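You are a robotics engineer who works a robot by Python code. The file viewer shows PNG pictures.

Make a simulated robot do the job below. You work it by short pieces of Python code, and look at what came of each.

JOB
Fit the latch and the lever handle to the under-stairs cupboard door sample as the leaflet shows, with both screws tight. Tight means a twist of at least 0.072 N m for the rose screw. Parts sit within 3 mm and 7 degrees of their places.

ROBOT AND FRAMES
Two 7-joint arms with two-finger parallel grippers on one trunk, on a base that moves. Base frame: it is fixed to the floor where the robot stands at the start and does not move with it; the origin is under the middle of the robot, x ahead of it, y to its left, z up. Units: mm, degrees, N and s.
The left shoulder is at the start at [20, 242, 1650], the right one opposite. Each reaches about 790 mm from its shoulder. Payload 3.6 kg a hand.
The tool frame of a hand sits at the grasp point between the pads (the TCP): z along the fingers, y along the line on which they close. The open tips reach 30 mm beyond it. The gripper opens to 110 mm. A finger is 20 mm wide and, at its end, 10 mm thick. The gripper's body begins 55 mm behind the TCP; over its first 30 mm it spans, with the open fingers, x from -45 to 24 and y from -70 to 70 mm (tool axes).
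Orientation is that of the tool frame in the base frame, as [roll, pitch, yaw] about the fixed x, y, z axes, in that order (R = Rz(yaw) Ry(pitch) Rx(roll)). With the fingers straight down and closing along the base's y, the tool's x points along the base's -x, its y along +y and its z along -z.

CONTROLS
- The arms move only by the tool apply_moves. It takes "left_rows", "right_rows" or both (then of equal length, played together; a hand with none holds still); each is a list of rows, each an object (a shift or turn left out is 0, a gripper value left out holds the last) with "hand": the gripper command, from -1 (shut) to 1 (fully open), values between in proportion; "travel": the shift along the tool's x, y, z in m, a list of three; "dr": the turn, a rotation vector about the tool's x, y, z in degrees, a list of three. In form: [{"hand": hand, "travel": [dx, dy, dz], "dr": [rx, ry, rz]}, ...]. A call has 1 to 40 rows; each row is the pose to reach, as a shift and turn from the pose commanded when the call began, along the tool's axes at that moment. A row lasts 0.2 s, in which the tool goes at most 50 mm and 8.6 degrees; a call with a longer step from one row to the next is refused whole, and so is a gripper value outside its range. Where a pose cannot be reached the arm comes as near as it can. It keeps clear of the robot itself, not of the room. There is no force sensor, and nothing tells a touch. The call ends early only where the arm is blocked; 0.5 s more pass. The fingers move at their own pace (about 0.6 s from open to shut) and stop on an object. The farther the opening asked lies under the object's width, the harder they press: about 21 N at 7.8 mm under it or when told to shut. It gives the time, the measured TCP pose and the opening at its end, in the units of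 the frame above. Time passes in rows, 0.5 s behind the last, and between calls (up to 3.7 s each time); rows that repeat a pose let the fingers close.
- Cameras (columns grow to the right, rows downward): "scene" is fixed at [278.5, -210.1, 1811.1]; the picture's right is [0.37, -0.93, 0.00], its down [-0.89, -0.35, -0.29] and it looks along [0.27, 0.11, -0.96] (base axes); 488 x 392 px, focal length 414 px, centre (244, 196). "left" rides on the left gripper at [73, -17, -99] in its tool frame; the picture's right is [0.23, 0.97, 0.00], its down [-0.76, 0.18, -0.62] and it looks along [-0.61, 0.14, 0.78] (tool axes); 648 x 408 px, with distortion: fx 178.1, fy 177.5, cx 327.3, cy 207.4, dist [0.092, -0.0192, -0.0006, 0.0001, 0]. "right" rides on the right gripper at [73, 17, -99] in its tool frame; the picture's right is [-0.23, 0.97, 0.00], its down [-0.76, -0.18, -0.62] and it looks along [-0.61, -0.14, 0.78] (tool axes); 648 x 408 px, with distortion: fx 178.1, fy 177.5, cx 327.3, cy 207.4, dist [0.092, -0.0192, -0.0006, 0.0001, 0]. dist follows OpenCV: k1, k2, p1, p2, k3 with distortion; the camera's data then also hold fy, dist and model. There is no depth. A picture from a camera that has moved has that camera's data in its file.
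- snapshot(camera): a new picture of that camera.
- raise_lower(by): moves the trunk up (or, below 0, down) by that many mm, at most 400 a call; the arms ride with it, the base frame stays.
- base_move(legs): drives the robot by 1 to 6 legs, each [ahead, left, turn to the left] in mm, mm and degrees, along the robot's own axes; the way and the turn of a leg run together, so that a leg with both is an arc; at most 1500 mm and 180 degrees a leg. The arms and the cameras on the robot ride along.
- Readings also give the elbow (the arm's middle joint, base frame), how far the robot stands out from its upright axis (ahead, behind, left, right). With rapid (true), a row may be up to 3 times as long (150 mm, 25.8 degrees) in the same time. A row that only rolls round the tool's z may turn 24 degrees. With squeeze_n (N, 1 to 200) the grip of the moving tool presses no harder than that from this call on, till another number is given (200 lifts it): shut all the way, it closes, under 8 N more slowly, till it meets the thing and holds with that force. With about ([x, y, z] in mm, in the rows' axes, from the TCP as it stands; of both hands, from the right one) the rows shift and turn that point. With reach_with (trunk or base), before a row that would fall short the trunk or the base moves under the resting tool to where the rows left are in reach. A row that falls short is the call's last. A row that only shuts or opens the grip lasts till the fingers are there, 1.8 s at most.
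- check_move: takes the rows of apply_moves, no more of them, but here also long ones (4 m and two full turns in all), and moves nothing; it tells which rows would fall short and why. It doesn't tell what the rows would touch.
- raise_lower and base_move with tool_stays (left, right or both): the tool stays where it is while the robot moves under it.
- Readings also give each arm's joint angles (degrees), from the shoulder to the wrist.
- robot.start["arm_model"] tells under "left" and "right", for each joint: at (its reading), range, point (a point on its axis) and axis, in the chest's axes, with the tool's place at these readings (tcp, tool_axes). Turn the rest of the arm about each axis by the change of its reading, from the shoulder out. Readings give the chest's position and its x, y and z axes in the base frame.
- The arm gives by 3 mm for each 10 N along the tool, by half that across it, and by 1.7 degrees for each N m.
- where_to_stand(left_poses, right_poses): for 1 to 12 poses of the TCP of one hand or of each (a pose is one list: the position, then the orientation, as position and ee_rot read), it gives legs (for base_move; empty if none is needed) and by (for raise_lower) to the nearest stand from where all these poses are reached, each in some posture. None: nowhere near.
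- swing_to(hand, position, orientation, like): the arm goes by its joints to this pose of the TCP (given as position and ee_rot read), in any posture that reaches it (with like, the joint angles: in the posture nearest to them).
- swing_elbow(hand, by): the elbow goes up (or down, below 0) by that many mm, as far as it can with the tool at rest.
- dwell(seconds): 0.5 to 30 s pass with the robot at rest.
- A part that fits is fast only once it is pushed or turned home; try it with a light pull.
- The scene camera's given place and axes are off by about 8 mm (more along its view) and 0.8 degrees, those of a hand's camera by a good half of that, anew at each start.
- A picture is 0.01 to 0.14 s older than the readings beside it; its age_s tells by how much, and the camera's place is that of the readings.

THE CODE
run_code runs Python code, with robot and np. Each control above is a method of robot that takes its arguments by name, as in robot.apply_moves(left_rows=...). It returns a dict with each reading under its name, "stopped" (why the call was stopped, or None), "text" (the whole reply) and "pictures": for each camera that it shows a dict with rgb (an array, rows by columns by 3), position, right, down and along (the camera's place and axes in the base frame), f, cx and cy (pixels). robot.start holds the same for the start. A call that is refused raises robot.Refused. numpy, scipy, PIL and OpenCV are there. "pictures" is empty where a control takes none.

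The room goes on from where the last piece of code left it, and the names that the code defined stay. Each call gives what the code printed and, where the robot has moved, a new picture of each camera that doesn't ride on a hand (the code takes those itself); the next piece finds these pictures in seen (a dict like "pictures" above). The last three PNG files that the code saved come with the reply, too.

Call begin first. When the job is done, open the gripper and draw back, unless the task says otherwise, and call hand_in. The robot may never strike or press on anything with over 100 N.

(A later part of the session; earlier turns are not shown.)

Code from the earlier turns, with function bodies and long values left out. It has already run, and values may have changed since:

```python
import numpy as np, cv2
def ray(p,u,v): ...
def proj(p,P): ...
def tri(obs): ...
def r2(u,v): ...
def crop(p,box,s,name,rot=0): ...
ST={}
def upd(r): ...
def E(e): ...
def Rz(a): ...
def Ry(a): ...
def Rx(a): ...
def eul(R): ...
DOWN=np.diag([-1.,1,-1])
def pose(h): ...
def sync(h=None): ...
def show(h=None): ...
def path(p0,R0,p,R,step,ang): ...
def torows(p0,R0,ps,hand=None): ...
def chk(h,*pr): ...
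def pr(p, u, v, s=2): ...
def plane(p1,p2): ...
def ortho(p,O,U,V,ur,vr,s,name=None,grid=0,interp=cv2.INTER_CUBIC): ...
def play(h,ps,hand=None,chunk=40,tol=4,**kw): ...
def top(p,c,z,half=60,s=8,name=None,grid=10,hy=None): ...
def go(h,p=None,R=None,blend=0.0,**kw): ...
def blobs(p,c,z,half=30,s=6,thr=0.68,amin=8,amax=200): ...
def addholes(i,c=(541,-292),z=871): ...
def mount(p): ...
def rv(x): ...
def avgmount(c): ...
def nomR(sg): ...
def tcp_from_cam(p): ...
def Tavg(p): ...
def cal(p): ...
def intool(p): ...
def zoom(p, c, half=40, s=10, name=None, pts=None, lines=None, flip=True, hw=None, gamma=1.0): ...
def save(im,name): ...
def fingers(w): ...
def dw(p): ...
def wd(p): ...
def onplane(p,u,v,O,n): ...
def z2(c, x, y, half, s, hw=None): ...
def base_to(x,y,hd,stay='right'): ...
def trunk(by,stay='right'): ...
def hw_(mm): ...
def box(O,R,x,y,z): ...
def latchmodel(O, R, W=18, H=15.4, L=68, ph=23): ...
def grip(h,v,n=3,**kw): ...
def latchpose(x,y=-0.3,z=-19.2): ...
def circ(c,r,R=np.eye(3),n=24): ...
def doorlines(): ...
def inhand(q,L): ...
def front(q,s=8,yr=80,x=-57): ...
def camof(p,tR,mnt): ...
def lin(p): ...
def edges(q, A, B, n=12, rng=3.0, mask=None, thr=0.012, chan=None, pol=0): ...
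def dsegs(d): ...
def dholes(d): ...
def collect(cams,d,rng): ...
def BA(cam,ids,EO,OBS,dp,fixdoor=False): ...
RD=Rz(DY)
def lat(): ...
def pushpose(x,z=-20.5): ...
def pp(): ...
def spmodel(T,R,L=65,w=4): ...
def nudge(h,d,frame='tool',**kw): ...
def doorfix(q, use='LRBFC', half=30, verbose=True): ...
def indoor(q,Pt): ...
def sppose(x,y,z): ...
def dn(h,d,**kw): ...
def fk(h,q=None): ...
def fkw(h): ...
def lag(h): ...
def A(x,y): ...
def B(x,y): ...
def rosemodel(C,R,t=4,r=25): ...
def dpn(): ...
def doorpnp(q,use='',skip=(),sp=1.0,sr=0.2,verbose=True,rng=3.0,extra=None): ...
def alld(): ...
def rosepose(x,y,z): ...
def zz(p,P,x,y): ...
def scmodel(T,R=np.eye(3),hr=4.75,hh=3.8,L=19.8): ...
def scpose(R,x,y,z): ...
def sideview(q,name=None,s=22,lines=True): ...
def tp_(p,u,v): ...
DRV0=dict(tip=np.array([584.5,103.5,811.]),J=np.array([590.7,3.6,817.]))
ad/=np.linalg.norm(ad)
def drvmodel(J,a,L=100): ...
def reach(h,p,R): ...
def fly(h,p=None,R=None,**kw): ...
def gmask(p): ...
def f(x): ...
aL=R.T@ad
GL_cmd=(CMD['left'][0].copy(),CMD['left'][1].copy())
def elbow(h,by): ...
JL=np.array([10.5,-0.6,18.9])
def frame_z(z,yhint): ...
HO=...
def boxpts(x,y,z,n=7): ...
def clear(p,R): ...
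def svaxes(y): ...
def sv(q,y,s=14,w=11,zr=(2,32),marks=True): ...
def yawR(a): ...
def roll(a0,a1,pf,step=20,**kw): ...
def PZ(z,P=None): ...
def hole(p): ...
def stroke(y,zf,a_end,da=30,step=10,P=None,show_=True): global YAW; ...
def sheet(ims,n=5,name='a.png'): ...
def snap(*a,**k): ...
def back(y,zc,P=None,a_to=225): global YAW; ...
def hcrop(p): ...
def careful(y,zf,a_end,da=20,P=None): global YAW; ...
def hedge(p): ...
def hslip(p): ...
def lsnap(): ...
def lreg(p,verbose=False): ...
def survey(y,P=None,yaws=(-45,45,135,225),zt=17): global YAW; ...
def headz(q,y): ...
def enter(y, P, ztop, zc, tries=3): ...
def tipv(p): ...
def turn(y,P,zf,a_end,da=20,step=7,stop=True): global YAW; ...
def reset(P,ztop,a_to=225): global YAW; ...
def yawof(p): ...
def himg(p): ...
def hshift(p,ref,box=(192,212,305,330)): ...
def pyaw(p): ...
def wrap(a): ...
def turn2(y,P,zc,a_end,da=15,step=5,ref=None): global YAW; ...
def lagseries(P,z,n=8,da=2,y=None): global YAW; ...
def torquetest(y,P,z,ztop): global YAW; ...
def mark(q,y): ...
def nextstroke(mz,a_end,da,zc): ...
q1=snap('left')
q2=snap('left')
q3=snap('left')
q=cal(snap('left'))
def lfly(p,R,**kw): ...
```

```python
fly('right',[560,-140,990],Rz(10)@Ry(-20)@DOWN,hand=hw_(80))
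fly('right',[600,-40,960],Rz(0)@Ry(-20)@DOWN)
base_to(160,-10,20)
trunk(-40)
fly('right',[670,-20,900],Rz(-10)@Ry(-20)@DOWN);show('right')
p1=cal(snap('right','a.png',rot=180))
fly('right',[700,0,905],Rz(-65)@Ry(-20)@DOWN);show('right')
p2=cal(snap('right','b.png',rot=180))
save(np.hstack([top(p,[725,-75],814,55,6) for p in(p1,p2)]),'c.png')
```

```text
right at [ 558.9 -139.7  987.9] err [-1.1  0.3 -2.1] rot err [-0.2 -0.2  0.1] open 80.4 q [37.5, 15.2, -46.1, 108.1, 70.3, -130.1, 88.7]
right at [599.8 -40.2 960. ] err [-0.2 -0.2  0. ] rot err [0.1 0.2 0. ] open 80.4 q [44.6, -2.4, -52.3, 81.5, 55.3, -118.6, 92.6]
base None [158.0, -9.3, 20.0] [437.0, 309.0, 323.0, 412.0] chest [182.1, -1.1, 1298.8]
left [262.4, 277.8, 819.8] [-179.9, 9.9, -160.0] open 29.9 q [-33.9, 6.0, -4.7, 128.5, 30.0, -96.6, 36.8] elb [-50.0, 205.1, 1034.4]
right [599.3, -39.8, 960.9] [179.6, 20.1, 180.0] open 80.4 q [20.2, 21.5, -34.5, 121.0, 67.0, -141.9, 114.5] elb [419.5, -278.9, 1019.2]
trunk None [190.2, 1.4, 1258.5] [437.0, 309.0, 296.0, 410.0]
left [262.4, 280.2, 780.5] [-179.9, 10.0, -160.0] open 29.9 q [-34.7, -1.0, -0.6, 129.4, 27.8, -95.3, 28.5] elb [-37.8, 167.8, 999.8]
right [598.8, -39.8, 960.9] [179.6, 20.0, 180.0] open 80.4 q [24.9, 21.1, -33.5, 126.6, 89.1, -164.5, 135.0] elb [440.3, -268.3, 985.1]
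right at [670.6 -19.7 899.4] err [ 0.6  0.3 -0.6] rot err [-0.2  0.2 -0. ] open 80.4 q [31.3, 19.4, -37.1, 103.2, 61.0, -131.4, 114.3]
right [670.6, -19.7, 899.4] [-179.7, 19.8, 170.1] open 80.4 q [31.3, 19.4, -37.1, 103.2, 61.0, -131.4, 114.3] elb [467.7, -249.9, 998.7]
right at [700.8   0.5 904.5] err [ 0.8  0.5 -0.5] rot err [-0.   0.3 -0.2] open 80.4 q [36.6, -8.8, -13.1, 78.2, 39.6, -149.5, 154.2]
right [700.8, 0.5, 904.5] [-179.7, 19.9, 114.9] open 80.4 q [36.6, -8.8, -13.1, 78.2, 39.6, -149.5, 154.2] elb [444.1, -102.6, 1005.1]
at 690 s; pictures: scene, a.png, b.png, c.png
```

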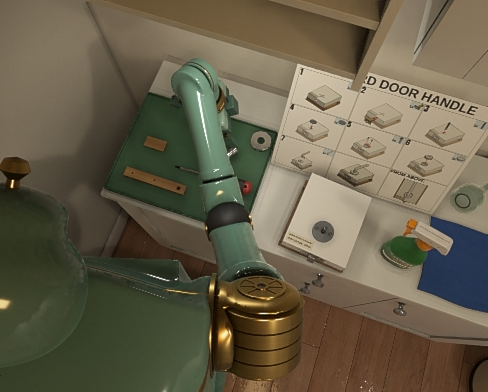

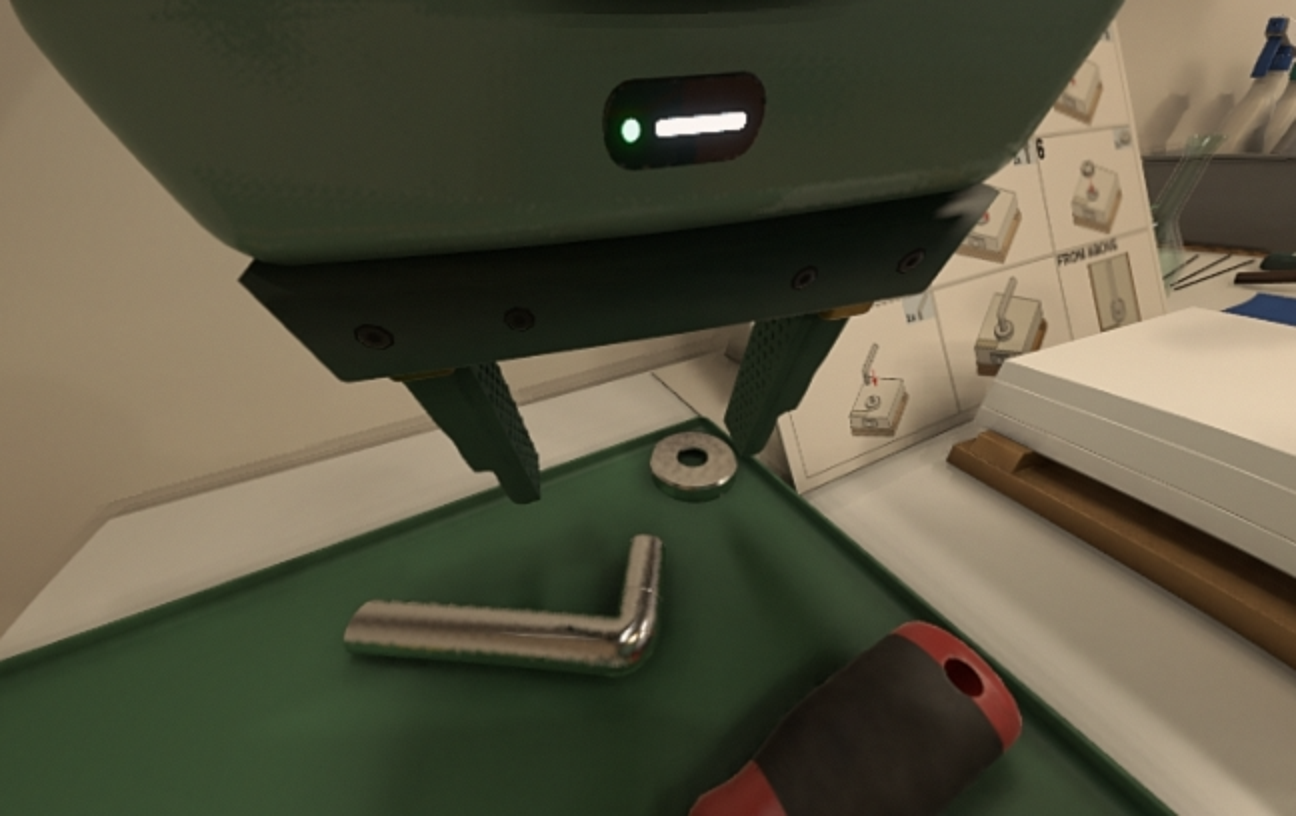

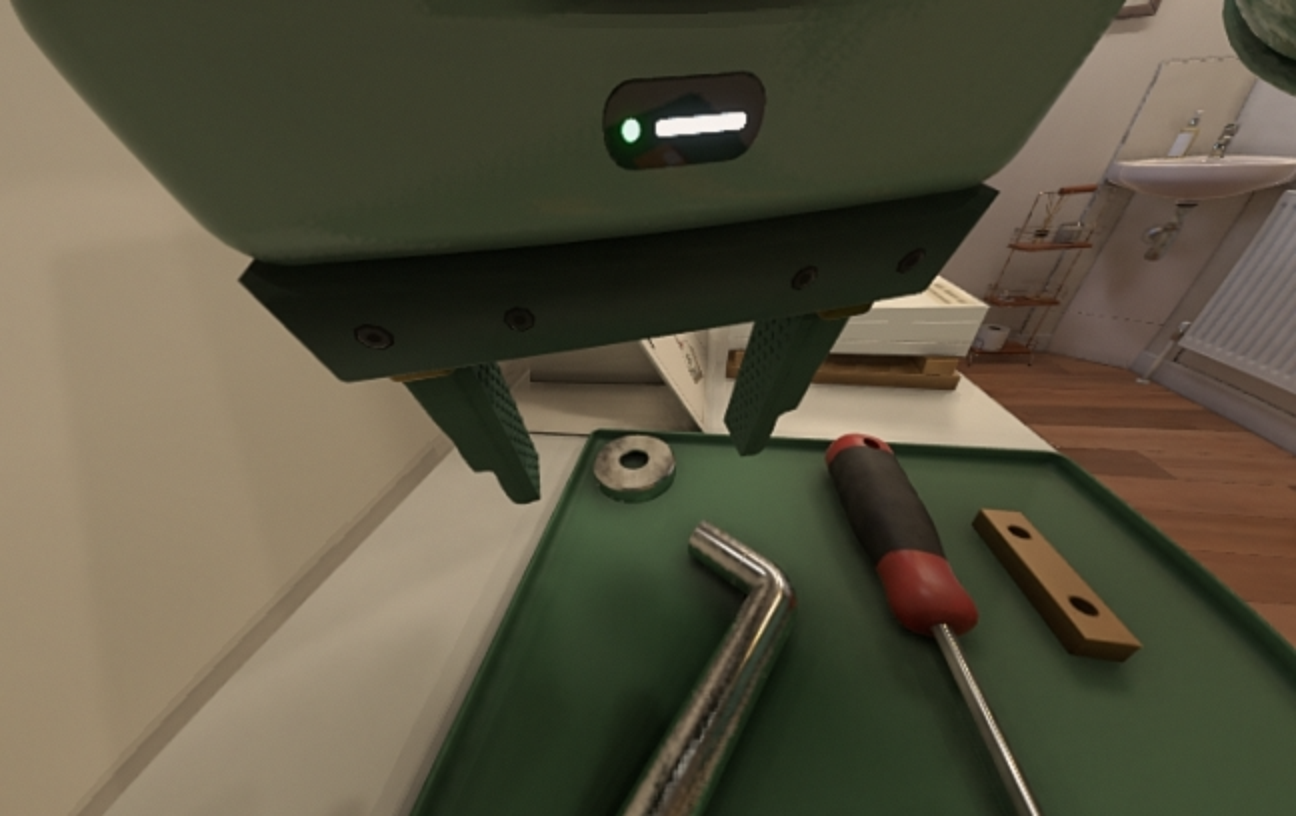

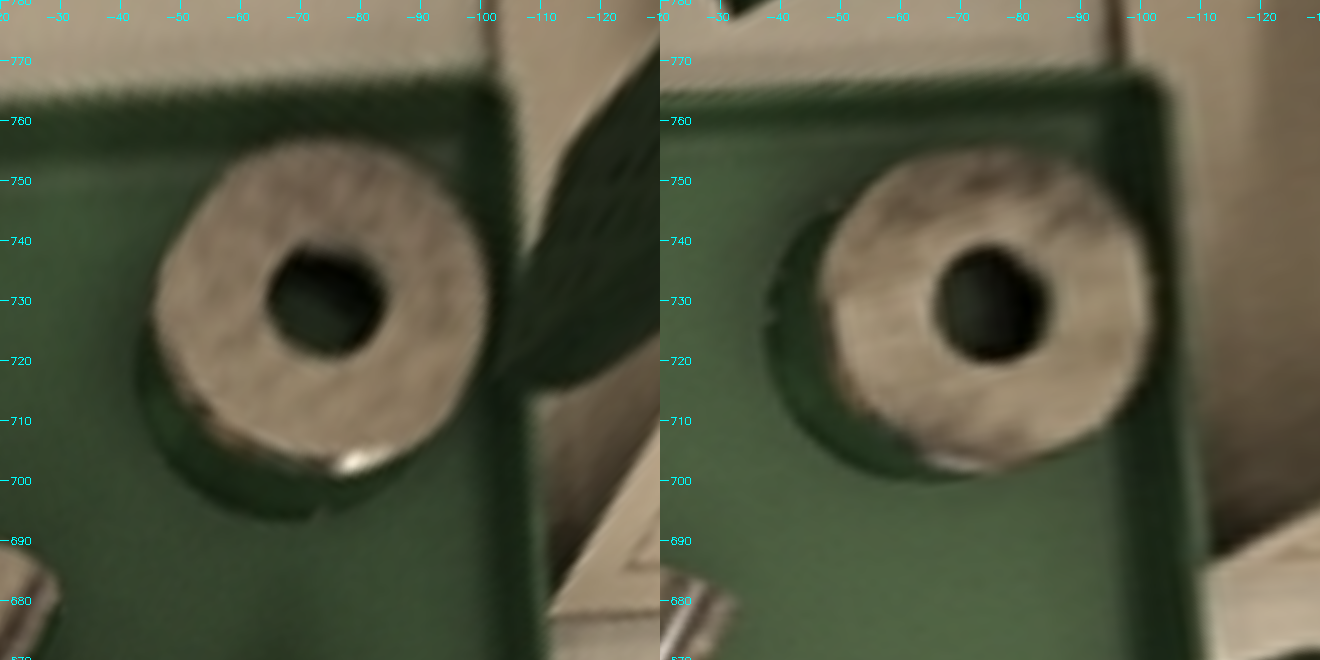

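```python
Cc,e1=tri([(p1,*proj(p1,[780-302/6,-20-326/6,814])[0]),(p2,*proj(p2,[780-303/6,-20-(993-660)/6,814])[0])]);print(Cc,e1)
print('leaflet BL',tri([pr(p1,797,494),pr(p2,701,432)]))
o,n=plane(pr(p1,797,494),pr(p1,776,420))
for uv in[(701,432),(645,345)]:
    oo,d=ray(*pr(p2,*uv));print('leaflet edge',oo+d*((o-oo)@n)/(d@n))
print('rim corner',tri([pr(p1,702,418),pr(p2,593,430)]))
save(np.vstack([top(p,[690,10],813,75,4.4,hy=130) for p in(p1,p2)]),'a.png')
```

```text
[728.9 -74.  815. ] [np.float64(0.3), np.float64(0.3)]
leaflet BL (array([ 686.9, -121.4,  803.7]), [np.float64(2.3), np.float64(2.3)])
leaflet edge [ 687.7515479  -118.97017604  808.12688635]
leaflet edge [ 725.32180379 -113.03455703  880.95853915]
rim corner (array([ 768.9, -104.7,  811.5]), [np.float64(0.8), np.float64(0.8)])
at 690 s; pictures: a.png
```

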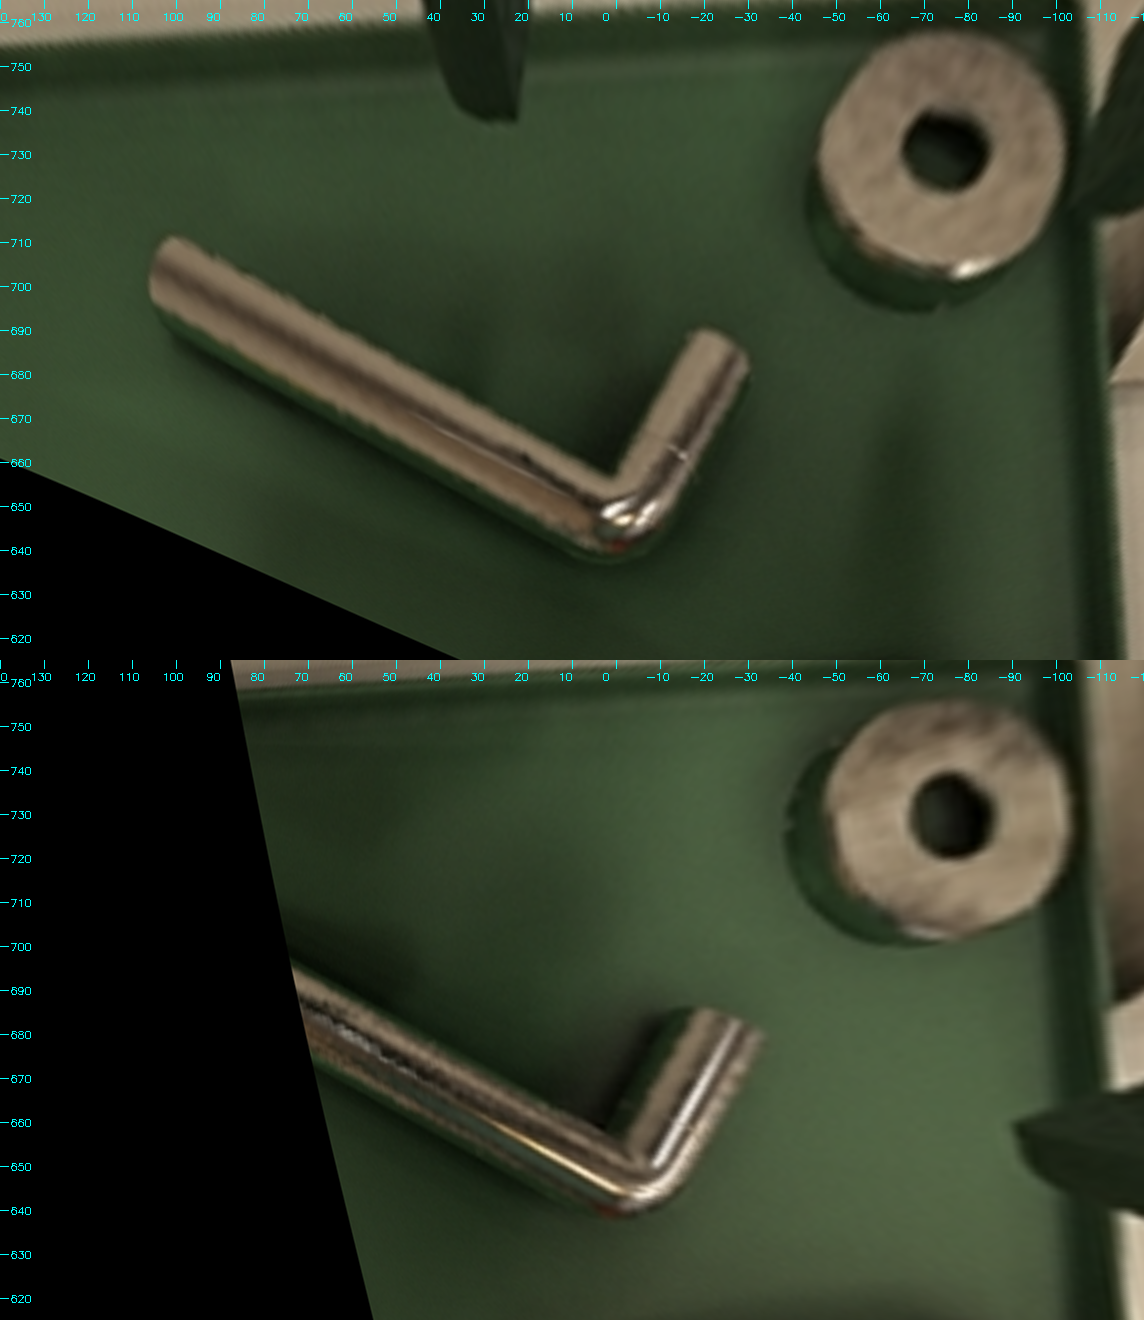

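```python
Rk=Ry(-28)@DOWN;HK=np.array([10,-55,30.])
def hookpose(P):return np.array(P,float)-Rk@HK
Pk=np.array([726.3,-74,810.8])
fly('right',[690,-10,905],Rz(-20)@Ry(-25)@DOWN,hand=hw_(100))
fly('right',hookpose(Pk+[0,0,30]),Rk);show('right')
fly('right',hookpose(Pk+[0,0,9]),step=7)
q=cal(snap('right'))
def covermodel(C,R=np.eye(3),h=11.3,r=27.4):
    C=np.array(C,float);return [circ(C,r-0.8,R,48),circ(C-R[:,2]*h,r,R,48),circ(C,10,R)]
zoom(q,proj(q,Cc)[0],45,10,'a.png',hw=55,gamma=.7,lines=covermodel(Cc)+inhand(q,fingers(100))[2:]);print(q['tcp'][0]+q['tcp'][1]@HK)
```

```text
right at [689.6  -9.5 903.9] err [-0.4  0.5 -1.1] rot err [-0.1 -0.2 -0.1] open 100.1 q [29.4, 9.1, -30.3, 98.3, 45.6, -133.5, 115.3]
right at [723.7 -18.6 872.2] err [2.7 0.4 0.2] rot err [ 0.  -0.2  0.2] open 100.1 q [32.9, 22.4, -40.5, 94.9, 43.8, -105.3, 91.5]
right [723.7, -18.6, 872.2] [180.0, 28.2, -179.8] open 100.1 q [32.9, 22.4, -40.5, 94.9, 43.8, -105.3, 91.5] elb [474.1, -259.3, 1005.4]
right at [721.4 -20.  851.7] err [ 0.4 -1.   0.7] rot err [ 0.1 -0.2  0.1] open 100.1 q [32.0, 22.4, -41.9, 92.1, 40.9, -100.4, 90.3]
[727.32975704 -74.79644929 819.53957703]
at 694 s; pictures: scene, a.png
```

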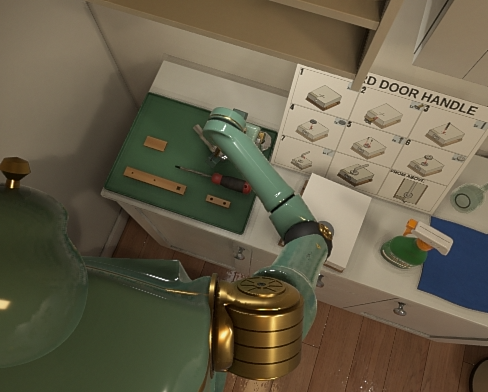

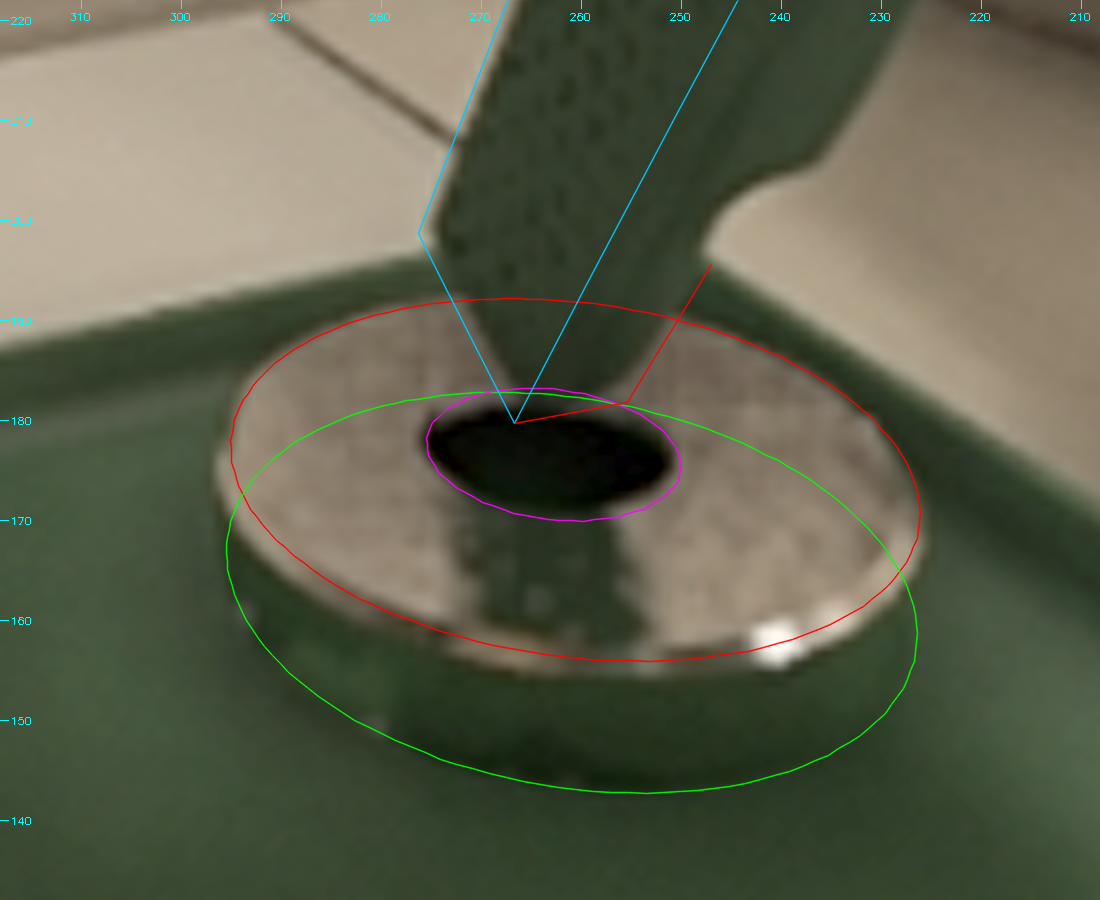

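```python
nudge('right',[-0.7,0.8,-9],'w',step=2)
q=cal(snap('right'));i1=zoom(q,(262,185),40,6,hw=55,gamma=.7)
nudge('right',[-2,16,0],'w',step=3)
q=cal(snap('right'));i2=zoom(q,(262,185),40,6,hw=55,gamma=.7)
save(np.hstack([i1,i2]),'a.png')
```

```text
right at [720.7 -19.1 842.9] err [ 0.4 -0.9  0.9] rot err [ 0.  -0.2  0.1] open 100.1 q [31.8, 22.2, -42.5, 90.7, 39.5, -98.4, 89.9]
right at [717.2  -2.  841.8] err [-1.1  0.2 -0.2] rot err [-0.1 -0.2  0.2] open 100.5 q [33.2, 20.2, -44.3, 88.9, 39.0, -99.0, 91.4]
at 697 s; pictures: scene, a.png
```

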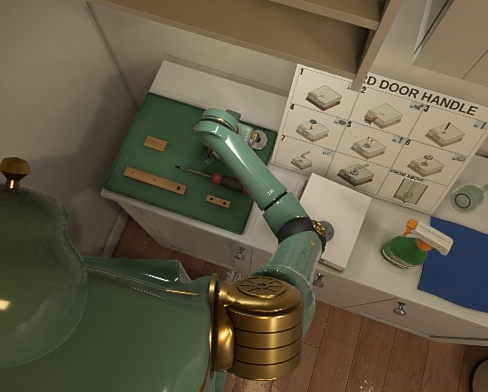

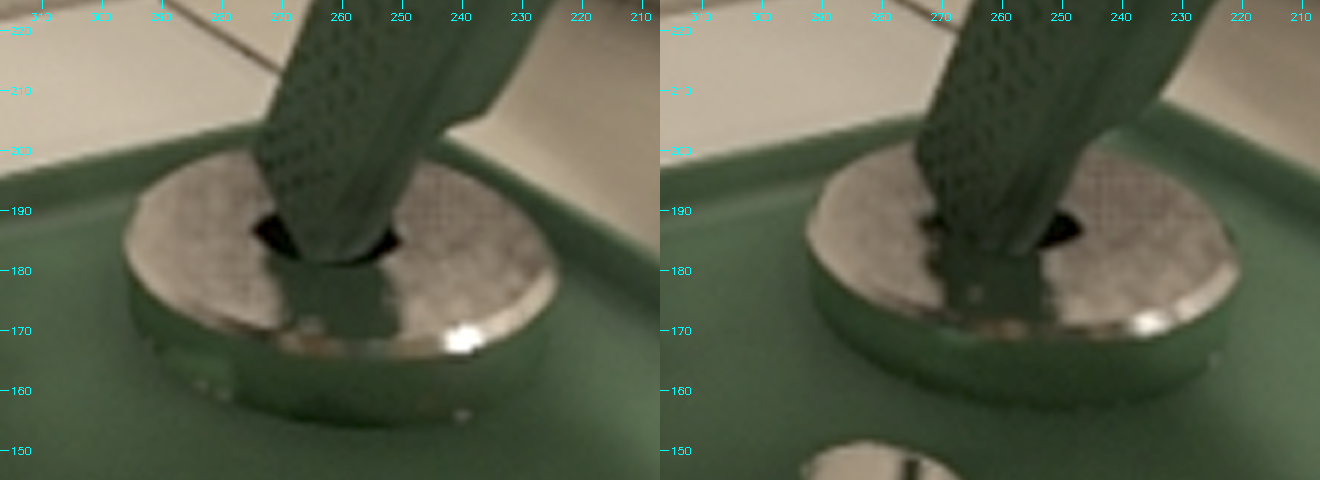

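```python
nudge('right',[-3,30,0],'w',step=4)
nudge('right',[0.5,-2,0],'w',step=2,quiet=True)
nudge('right',[0,0,30],'w',step=8)
fly('right',[715,-25,885],Rz(0)@Ry(-8)@DOWN,hand=hw_(70));show('right')
p1=cal(snap('right'))
fly('right',[700,-25,880],Rz(-15)@Ry(-25)@DOWN);
p2=cal(snap('right'))
save(np.hstack([top(p,[715,-28],815,50,6.5) for p in(p1,p2)]),'a.png')
```

```text
right at [714.8  26.8 843. ] err [-0.5 -1.   1. ] rot err [ 0.  -0.2  0.1] open 100.5 q [35.0, 15.6, -45.2, 85.1, 37.2, -99.7, 92.4]
right at [716.   24.8 873. ] err [ 0.2 -1.   1. ] rot err [ 0.1 -0.2  0.1] open 100.4 q [35.1, 15.4, -42.1, 90.1, 40.7, -107.0, 93.2]
right at [715.3 -25.5 885.4] err [ 0.3 -0.5  0.4] rot err [-0.1 -0.1  0.1] open 70.4 q [37.2, 17.0, -30.1, 86.7, 68.5, -126.5, 92.1]
right [715.3, -25.5, 885.4] [-179.9, 8.1, -179.9] open 70.4 q [37.2, 17.0, -30.1, 86.7, 68.5, -126.5, 92.1] elb [493.6, -228.5, 1016.3]
right at [700.9 -24.  879.9] err [ 0.9  1.  -0.1] rot err [ 0.3  0.3 -0.1] open 70.4 q [30.3, 16.7, -35.3, 96.4, 46.8, -121.7, 109.3]
at 703 s; pictures: scene, a.png
```

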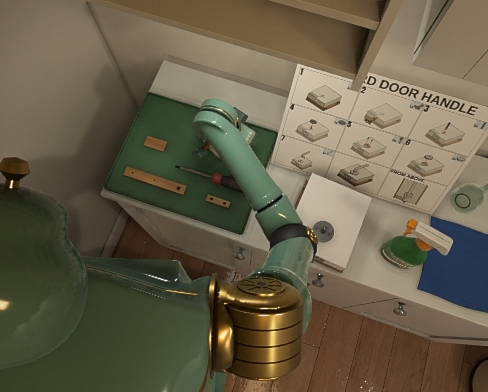

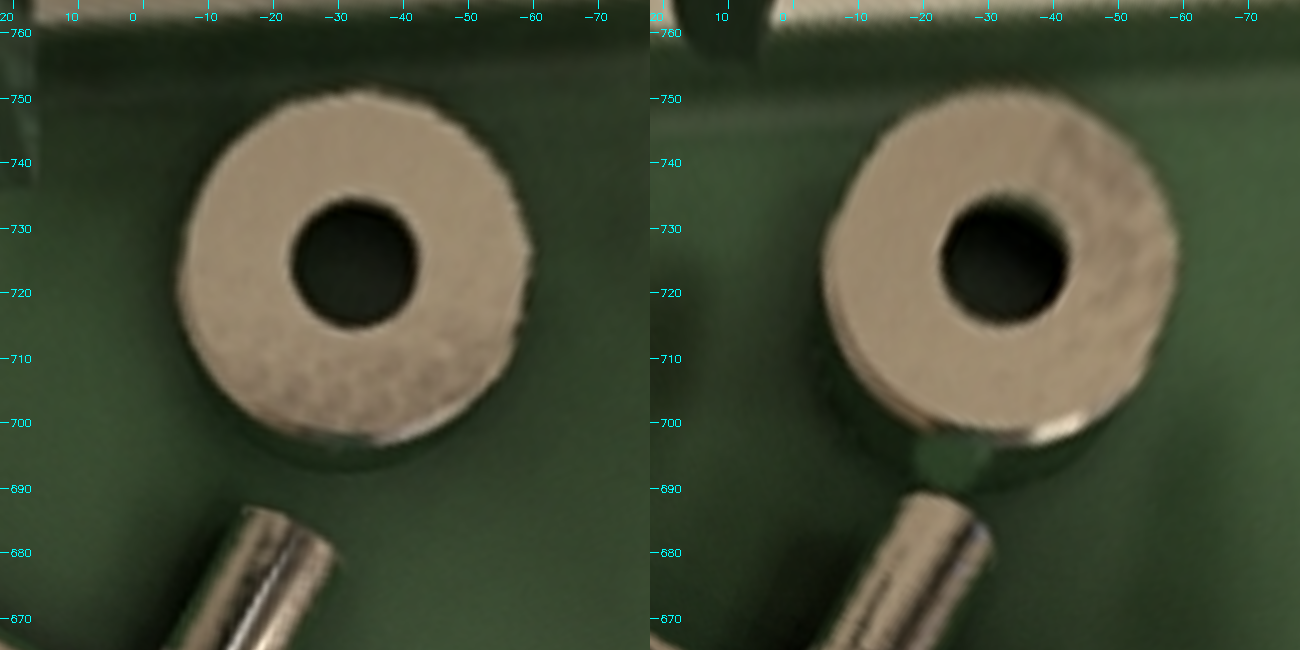

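```python
Cc=np.array([724.5,-32.5,815.]);Rc=Ry(-6)@DOWN
G=Cc+[0,0,-4.5]-26.5*Rc[:,2];print(G)
fly('right',G+[0,0,30],Rc,hand=hw_(66))
fly('right',G+[0,0,14],step=8)
q=cal(snap('right'));i1=zoom(q,(328,175),45,7,hw=48,gamma=.7,lines=covermodel(Cc));print(q['tcp'][1].T@(Cc-q['tcp'][0]))
go('right',G,step=4)
q0=cal(snap('right'));i2=zoom(q0,(328,175),45,7,hw=48,gamma=.7,lines=covermodel(Cc));print(q0['tcp'][1].T@(Cc-q0['tcp'][0]))
save(np.hstack([i1,i2]),'a.png')
```

```text
[721.72999572 -32.5        836.85483023]
right at [721.7 -32.7 866.6] err [-0.  -0.2 -0.3] rot err [ 0.3  0.1 -0.1] open 66.0 q [38.2, 18.0, -31.1, 81.8, 68.7, -121.6, 88.2]
right at [722.2 -32.4 850.3] err [ 0.5  0.1 -0.6] rot err [-0.1  0.  -0. ] open 66.0 q [37.7, 17.7, -32.1, 79.6, 65.9, -117.9, 85.9]
[ 0.69015892  0.01269169 35.1167991 ]
right at [721.3 -33.2 837. ] err [-0.4 -0.7  0.1] rot err [-0.2  0.  -0.1] open 66.0 q [37.3, 17.6, -32.7, 77.4, 63.6, -114.1, 83.6]
[-1.03729625  0.94550677 21.98924308]
at 707 s; pictures: scene, a.png
```

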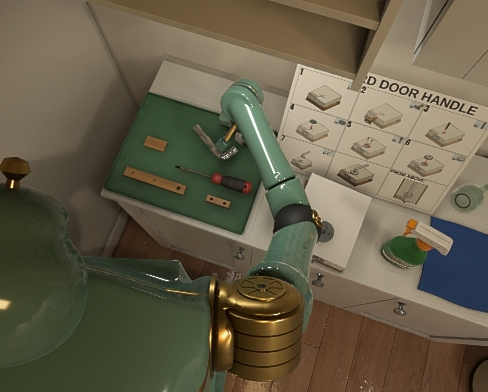

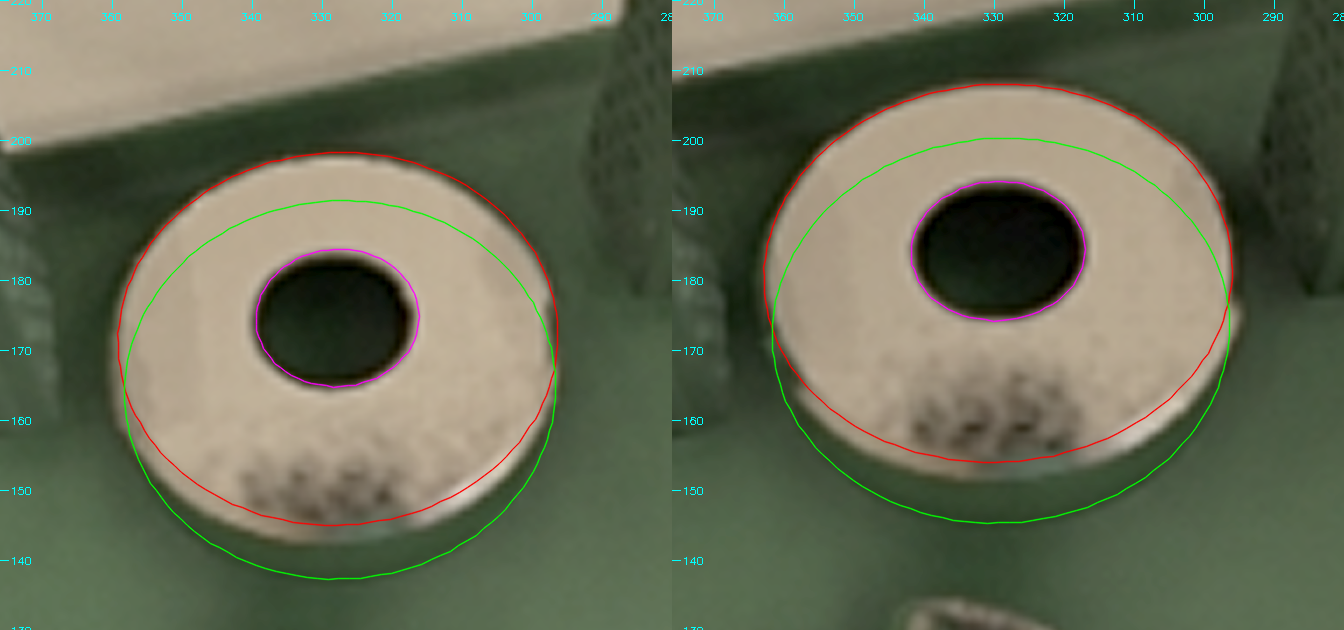

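```python
import inspect
print(show())
```

```text
left [262.7, 280.2, 780.1] [-179.9, 9.9, -160.0] open 29.9 q [-34.7, -0.9, -0.6, 129.3, 27.7, -95.1, 28.6] elb [-38.8, 170.4, 998.8]
right [721.3, -33.2, 837.0] [-179.8, 6.0, 179.9] open 66.0 q [37.3, 17.6, -32.7, 77.4, 63.6, -114.1, 83.6] elb [488.9, -232.5, 1014.9]
None
at 707 s; pictures: none, as the robot has not moved
```

```python
grip('right',-1,n=4)
show()
q1=cal(snap('right','a.png',rot=180))
t,R=q1['tcp']
print(t,eul(R))
u=proj(q1,Cc)[0]
zoom(q1,u,70,6,'b.png',hw=95,lines=covermodel(Cc))
print(R.T@(np.array(Cc)-t))
```

```text
opening 53.8
left [262.7, 280.1, 780.2] [-179.9, 9.9, -160.0] open 29.9 q [-34.7, -0.9, -0.6, 129.3, 27.7, -95.1, 28.6] elb [-38.8, 170.4, 998.8]
right [721.3, -33.0, 837.1] [-179.8, 6.0, -180.0] open 53.8 q [37.4, 17.6, -32.7, 77.3, 63.7, -114.2, 83.5] elb [488.9, -232.5, 1014.9]
[721.77232432 -33.05193002 836.77734638] [-179.78752199    5.97050059  179.99471503]
[-0.44762763  0.63355171 21.94073605]
at 708 s; pictures: scene, a.png, b.png
```

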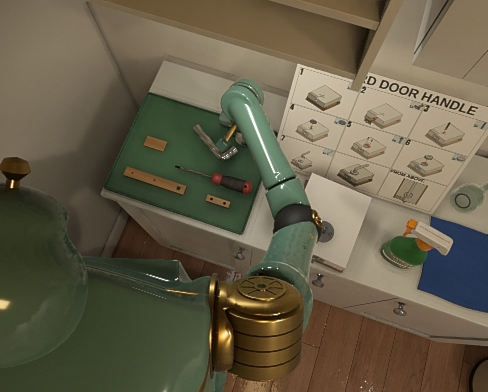

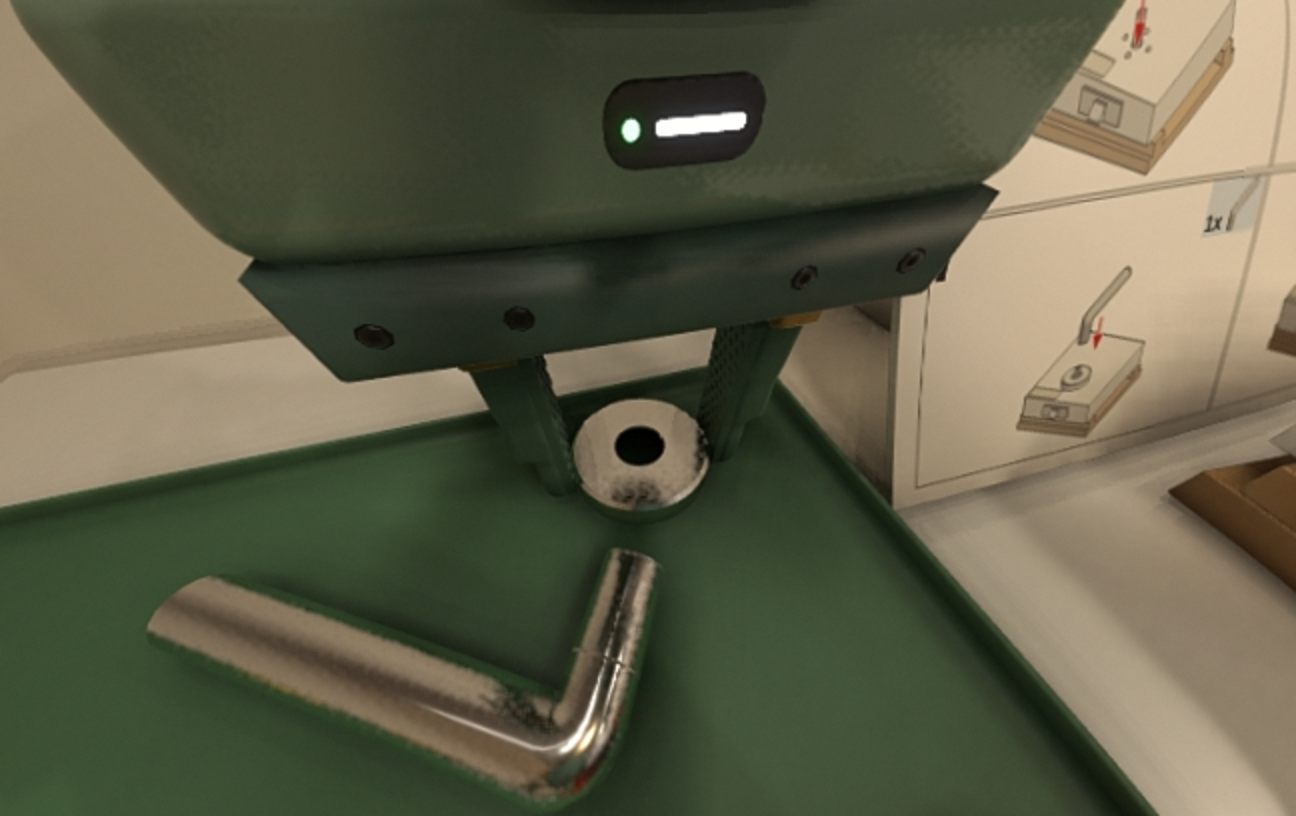

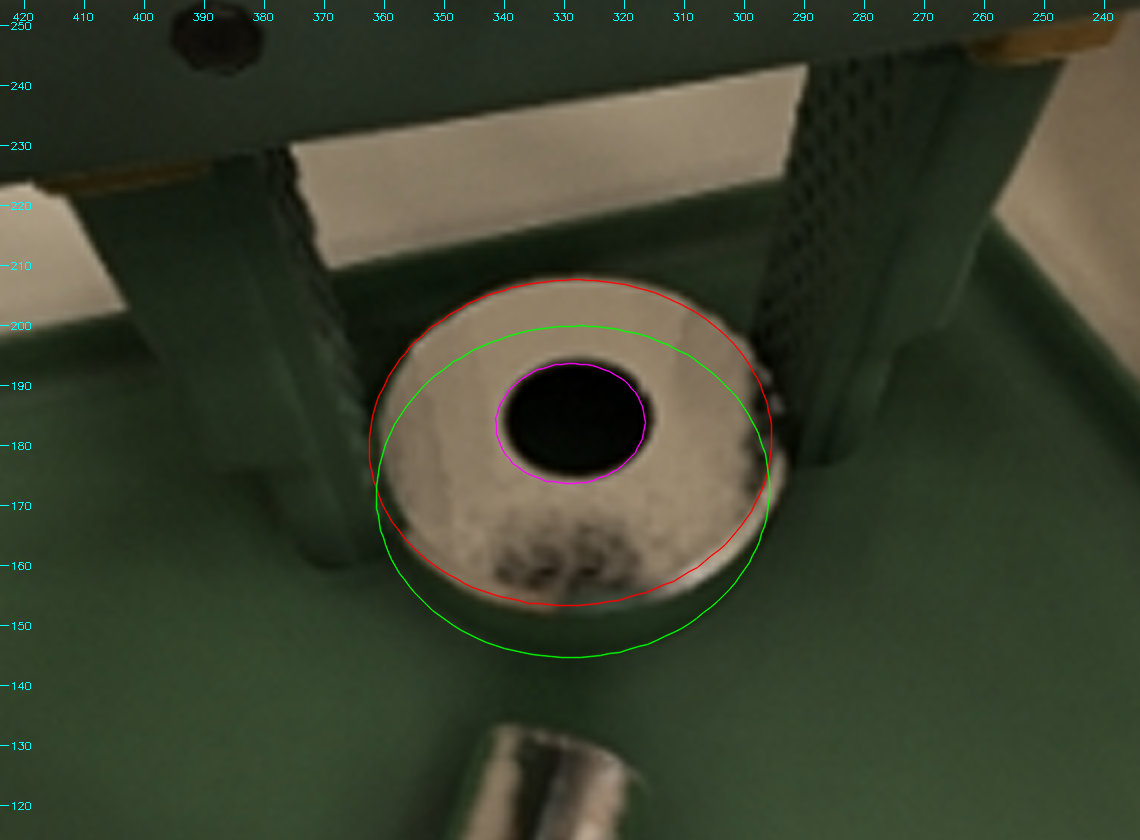

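```python
Pc=np.array([-0.3,-0.3,21.94]);Rct=R.T@np.eye(3)  # cover in tool
nudge('right',[0,0,12],'w',step=3)
nudge('right',[-10,0,30],'w',step=8)
show()
q2=cal(snap('right','a.png',rot=180));t2,R2=q2['tcp']
u=proj(q2,t2+R2@Pc)[0]
zoom(q2,u,50,8,'b.png',hw=70,lines=covermodel(t2+R2@Pc,R2@Rct),gamma=0.8)
```

```text
right at [720.7 -32.2 848.9] err [-1.   0.3  0. ] rot err [-0.2  0.  -0. ] open 53.8 q [37.7, 17.7, -32.1, 79.1, 65.5, -117.3, 85.4]
right at [710.2 -32.  879. ] err [-1.5  0.5  0.1] rot err [-0.1  0.  -0. ] open 53.8 q [37.1, 18.2, -30.5, 86.1, 71.4, -127.0, 92.6]
left [262.7, 280.1, 780.2] [-179.9, 9.9, -160.0] open 29.9 q [-34.7, -0.9, -0.6, 129.3, 27.7, -95.1, 28.6] elb [-38.8, 170.4, 998.8]
right [710.2, -32.0, 879.0] [-179.9, 6.0, -180.0] open 53.8 q [37.1, 18.2, -30.5, 86.1, 71.4, -127.0, 92.6] elb [488.5, -235.2, 1015.0]
at 710 s; pictures: scene, a.png, b.png
```

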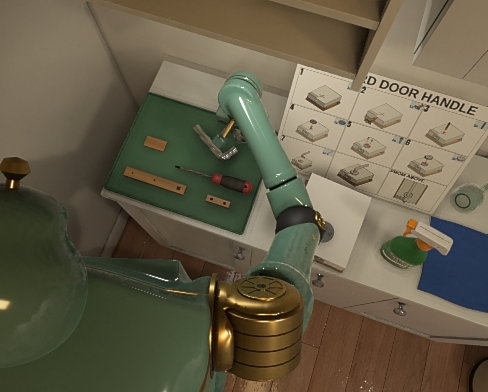

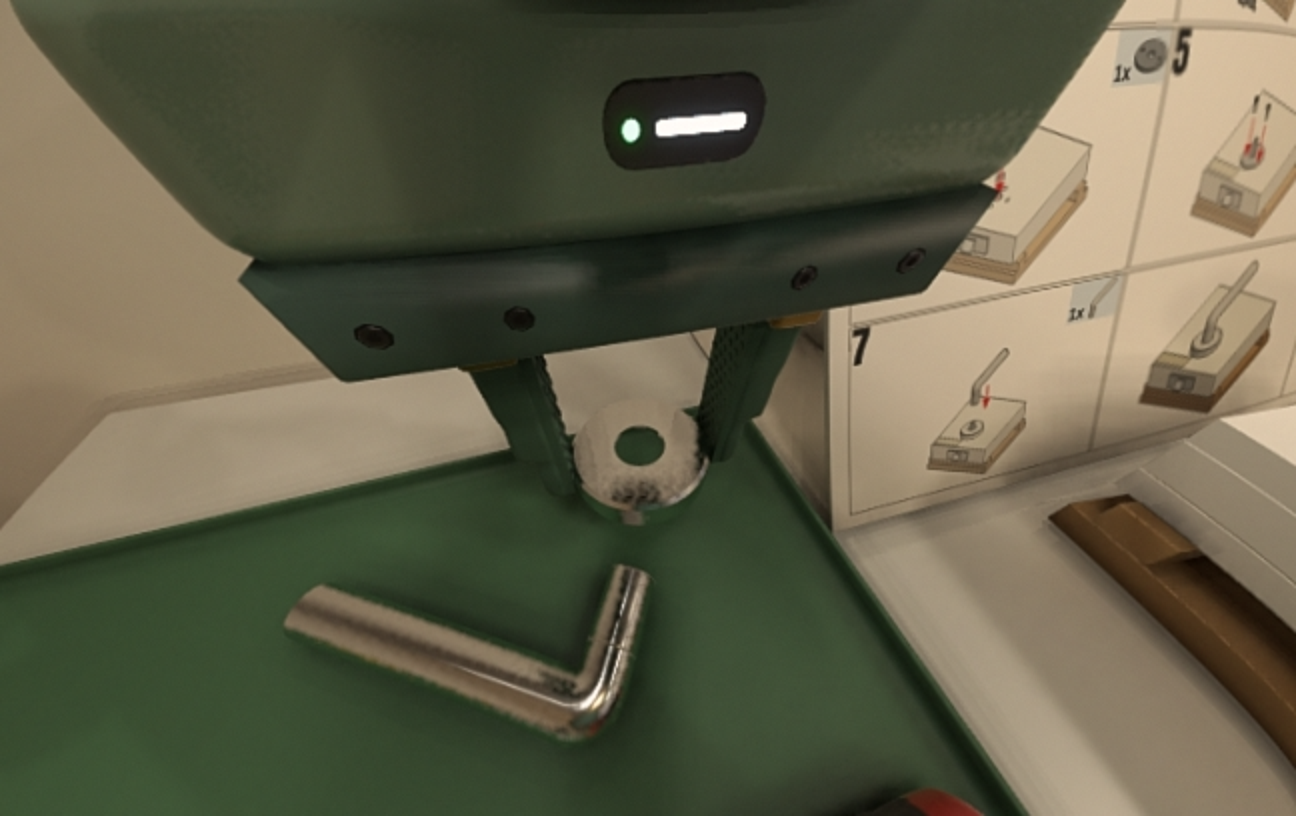

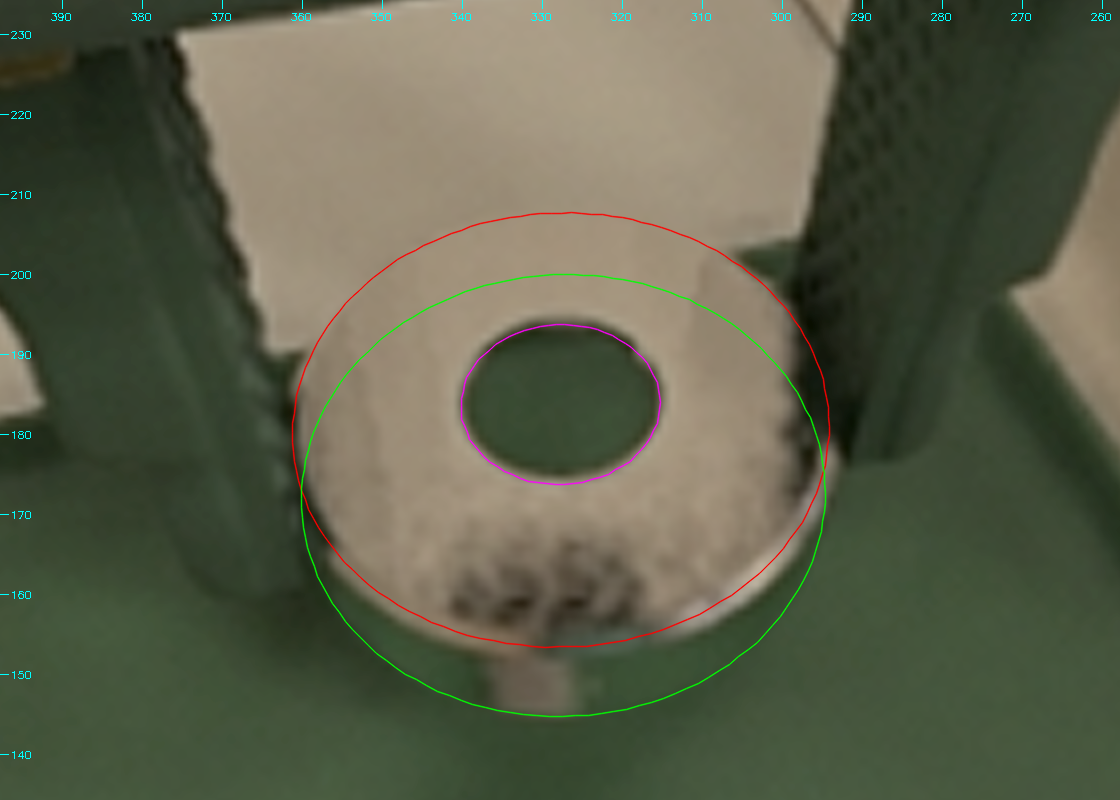

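```python
Pc=np.array([-0.7,-0.3,21.9])
fly('right',[690,-35,900],step=15)
trunk(45)
base_to(125,-5,11)
fly('right',[620,-50,950],step=20)
base_to(90,0,3)
qq=cal(snap('right','a.png',rot=180))
```

```text
right at [690.7 -35.7 899.9] err [ 0.7 -0.7 -0.1] rot err [-0.3 -0.2 -0.1] open 53.8 q [35.2, 19.3, -29.7, 94.2, 77.8, -135.9, 101.1]
trunk None [181.9, -1.2, 1304.8] [530.0, 309.0, 301.0, 400.0]
left [263.7, 279.2, 824.2] [-179.9, 9.9, -160.0] open 29.9 q [-34.1, -7.0, 2.9, 128.4, 26.7, -96.4, 22.5] elb [-27.9, 140.8, 1040.8]
right [690.0, -34.6, 900.3] [-179.7, 6.2, 180.0] open 53.8 q [33.1, 18.5, -32.0, 86.0, 67.5, -121.7, 90.5] elb [472.0, -241.2, 1054.2]
base None [125.6, -6.6, 10.8] [587.0, 303.0, 302.0, 339.0] chest [150.9, -0.9, 1303.4]
left [275.2, 262.8, 825.1] [-179.9, 9.9, -169.1] open 29.9 q [-34.1, -7.1, 2.8, 128.4, 26.6, -96.4, 22.5] elb [-32.1, 172.6, 1038.4]
right [690.0, -37.5, 900.4] [-179.8, 6.2, 179.8] open 53.8 q [45.4, 7.4, -37.8, 64.3, 61.1, -111.2, 76.7] elb [439.9, -217.8, 1086.6]
right at [620.  -48.2 949.9] err [ 0.   1.8 -0.1] rot err [0. 0. 0.] open 53.8 q [35.2, 11.1, -33.6, 92.7, 76.0, -139.2, 99.5]
base None [94.6, 3.9, 3.2] [564.0, 308.0, 302.0, 310.0] chest [115.3, 1.8, 1303.2]
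left [274.9, 246.6, 824.8] [-179.9, 9.9, -176.6] open 29.9 q [-34.1, -7.1, 2.8, 128.4, 26.6, -96.4, 22.5] elb [-42.6, 195.7, 1038.6]
right [619.7, -48.2, 949.2] [-180.0, 6.5, 179.8] open 53.8 q [45.6, 2.8, -38.5, 73.6, 67.6, -126.0, 84.2] elb [375.9, -223.0, 1087.1]
at 718 s; pictures: scene, a.png
```

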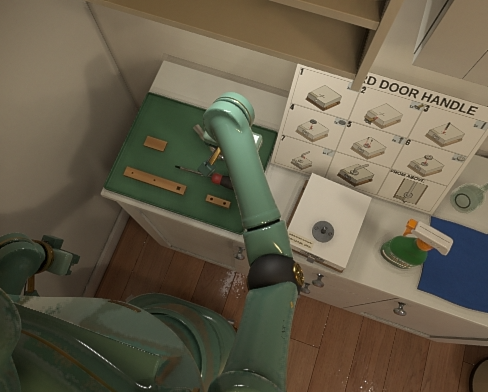

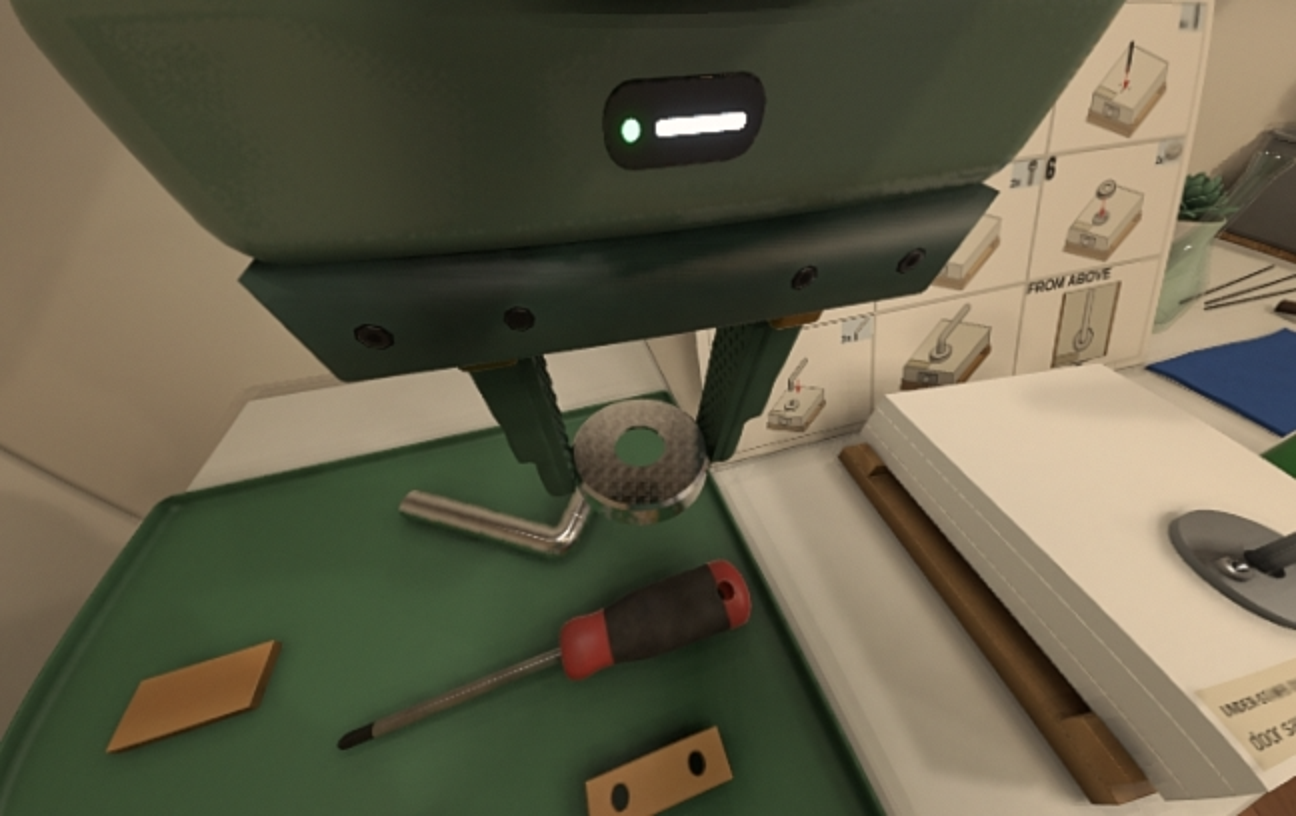

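```python
Rg=RD@Rct.T
print(eul(Rg))
def covat(P):return dw(P)-Rg@Pc
fly('right',covat([10,40,60]),Rg,step=25)
fly('right',covat([0,0,52]),Rg,step=12)
def covlook(name='b.png'):
    q=doorpnp(cal(snap('right','a.png',rot=180)));t,R=q['tcp']
    C=t+R@Pc;ax=RD.T@R@Rct[:,2]
    print('cover top in door',wd(C).round(2),'tilt',np.degrees(ax[:2]).round(2),'bottom',wd(C-11.3*R@Rct[:,2]).round(2))
    zoom(q,proj(q,C)[0]+[0,-10],55,7,name,hw=75,lines=covermodel(C,R@Rct)+[circ(dw([0,0,0]),25,RD,48),circ(dw([0,0,5]),25,RD,48)],gamma=0.8)
    return q
q=covlook()
```

```text
[-179.78752199    5.97050059  177.77462089]
right at [ 552.5 -253.6  952.5] err [ 0.3 -0.1  1.1] rot err [-0.2  0.3  0. ] open 53.8 q [26.2, 30.6, -22.4, 103.6, 85.4, -135.2, 82.8]
right at [ 539.6 -292.2  943.4] err [-1.1  0.9  0. ] rot err [ 0.  -0.1  0. ] open 53.8 q [21.0, 35.2, -17.7, 105.0, 83.8, -129.5, 75.5]
pnp n 72 0 corr [ 0.19 -0.18 -0.18 -0.03 -0.05 -0.04] rms 0.54
cover top in door [-0.48  0.27 51.78] tilt [-0.2  -0.02] bottom [-0.44  0.27 40.48]
at 721 s; pictures: scene, a.png, b.png
```

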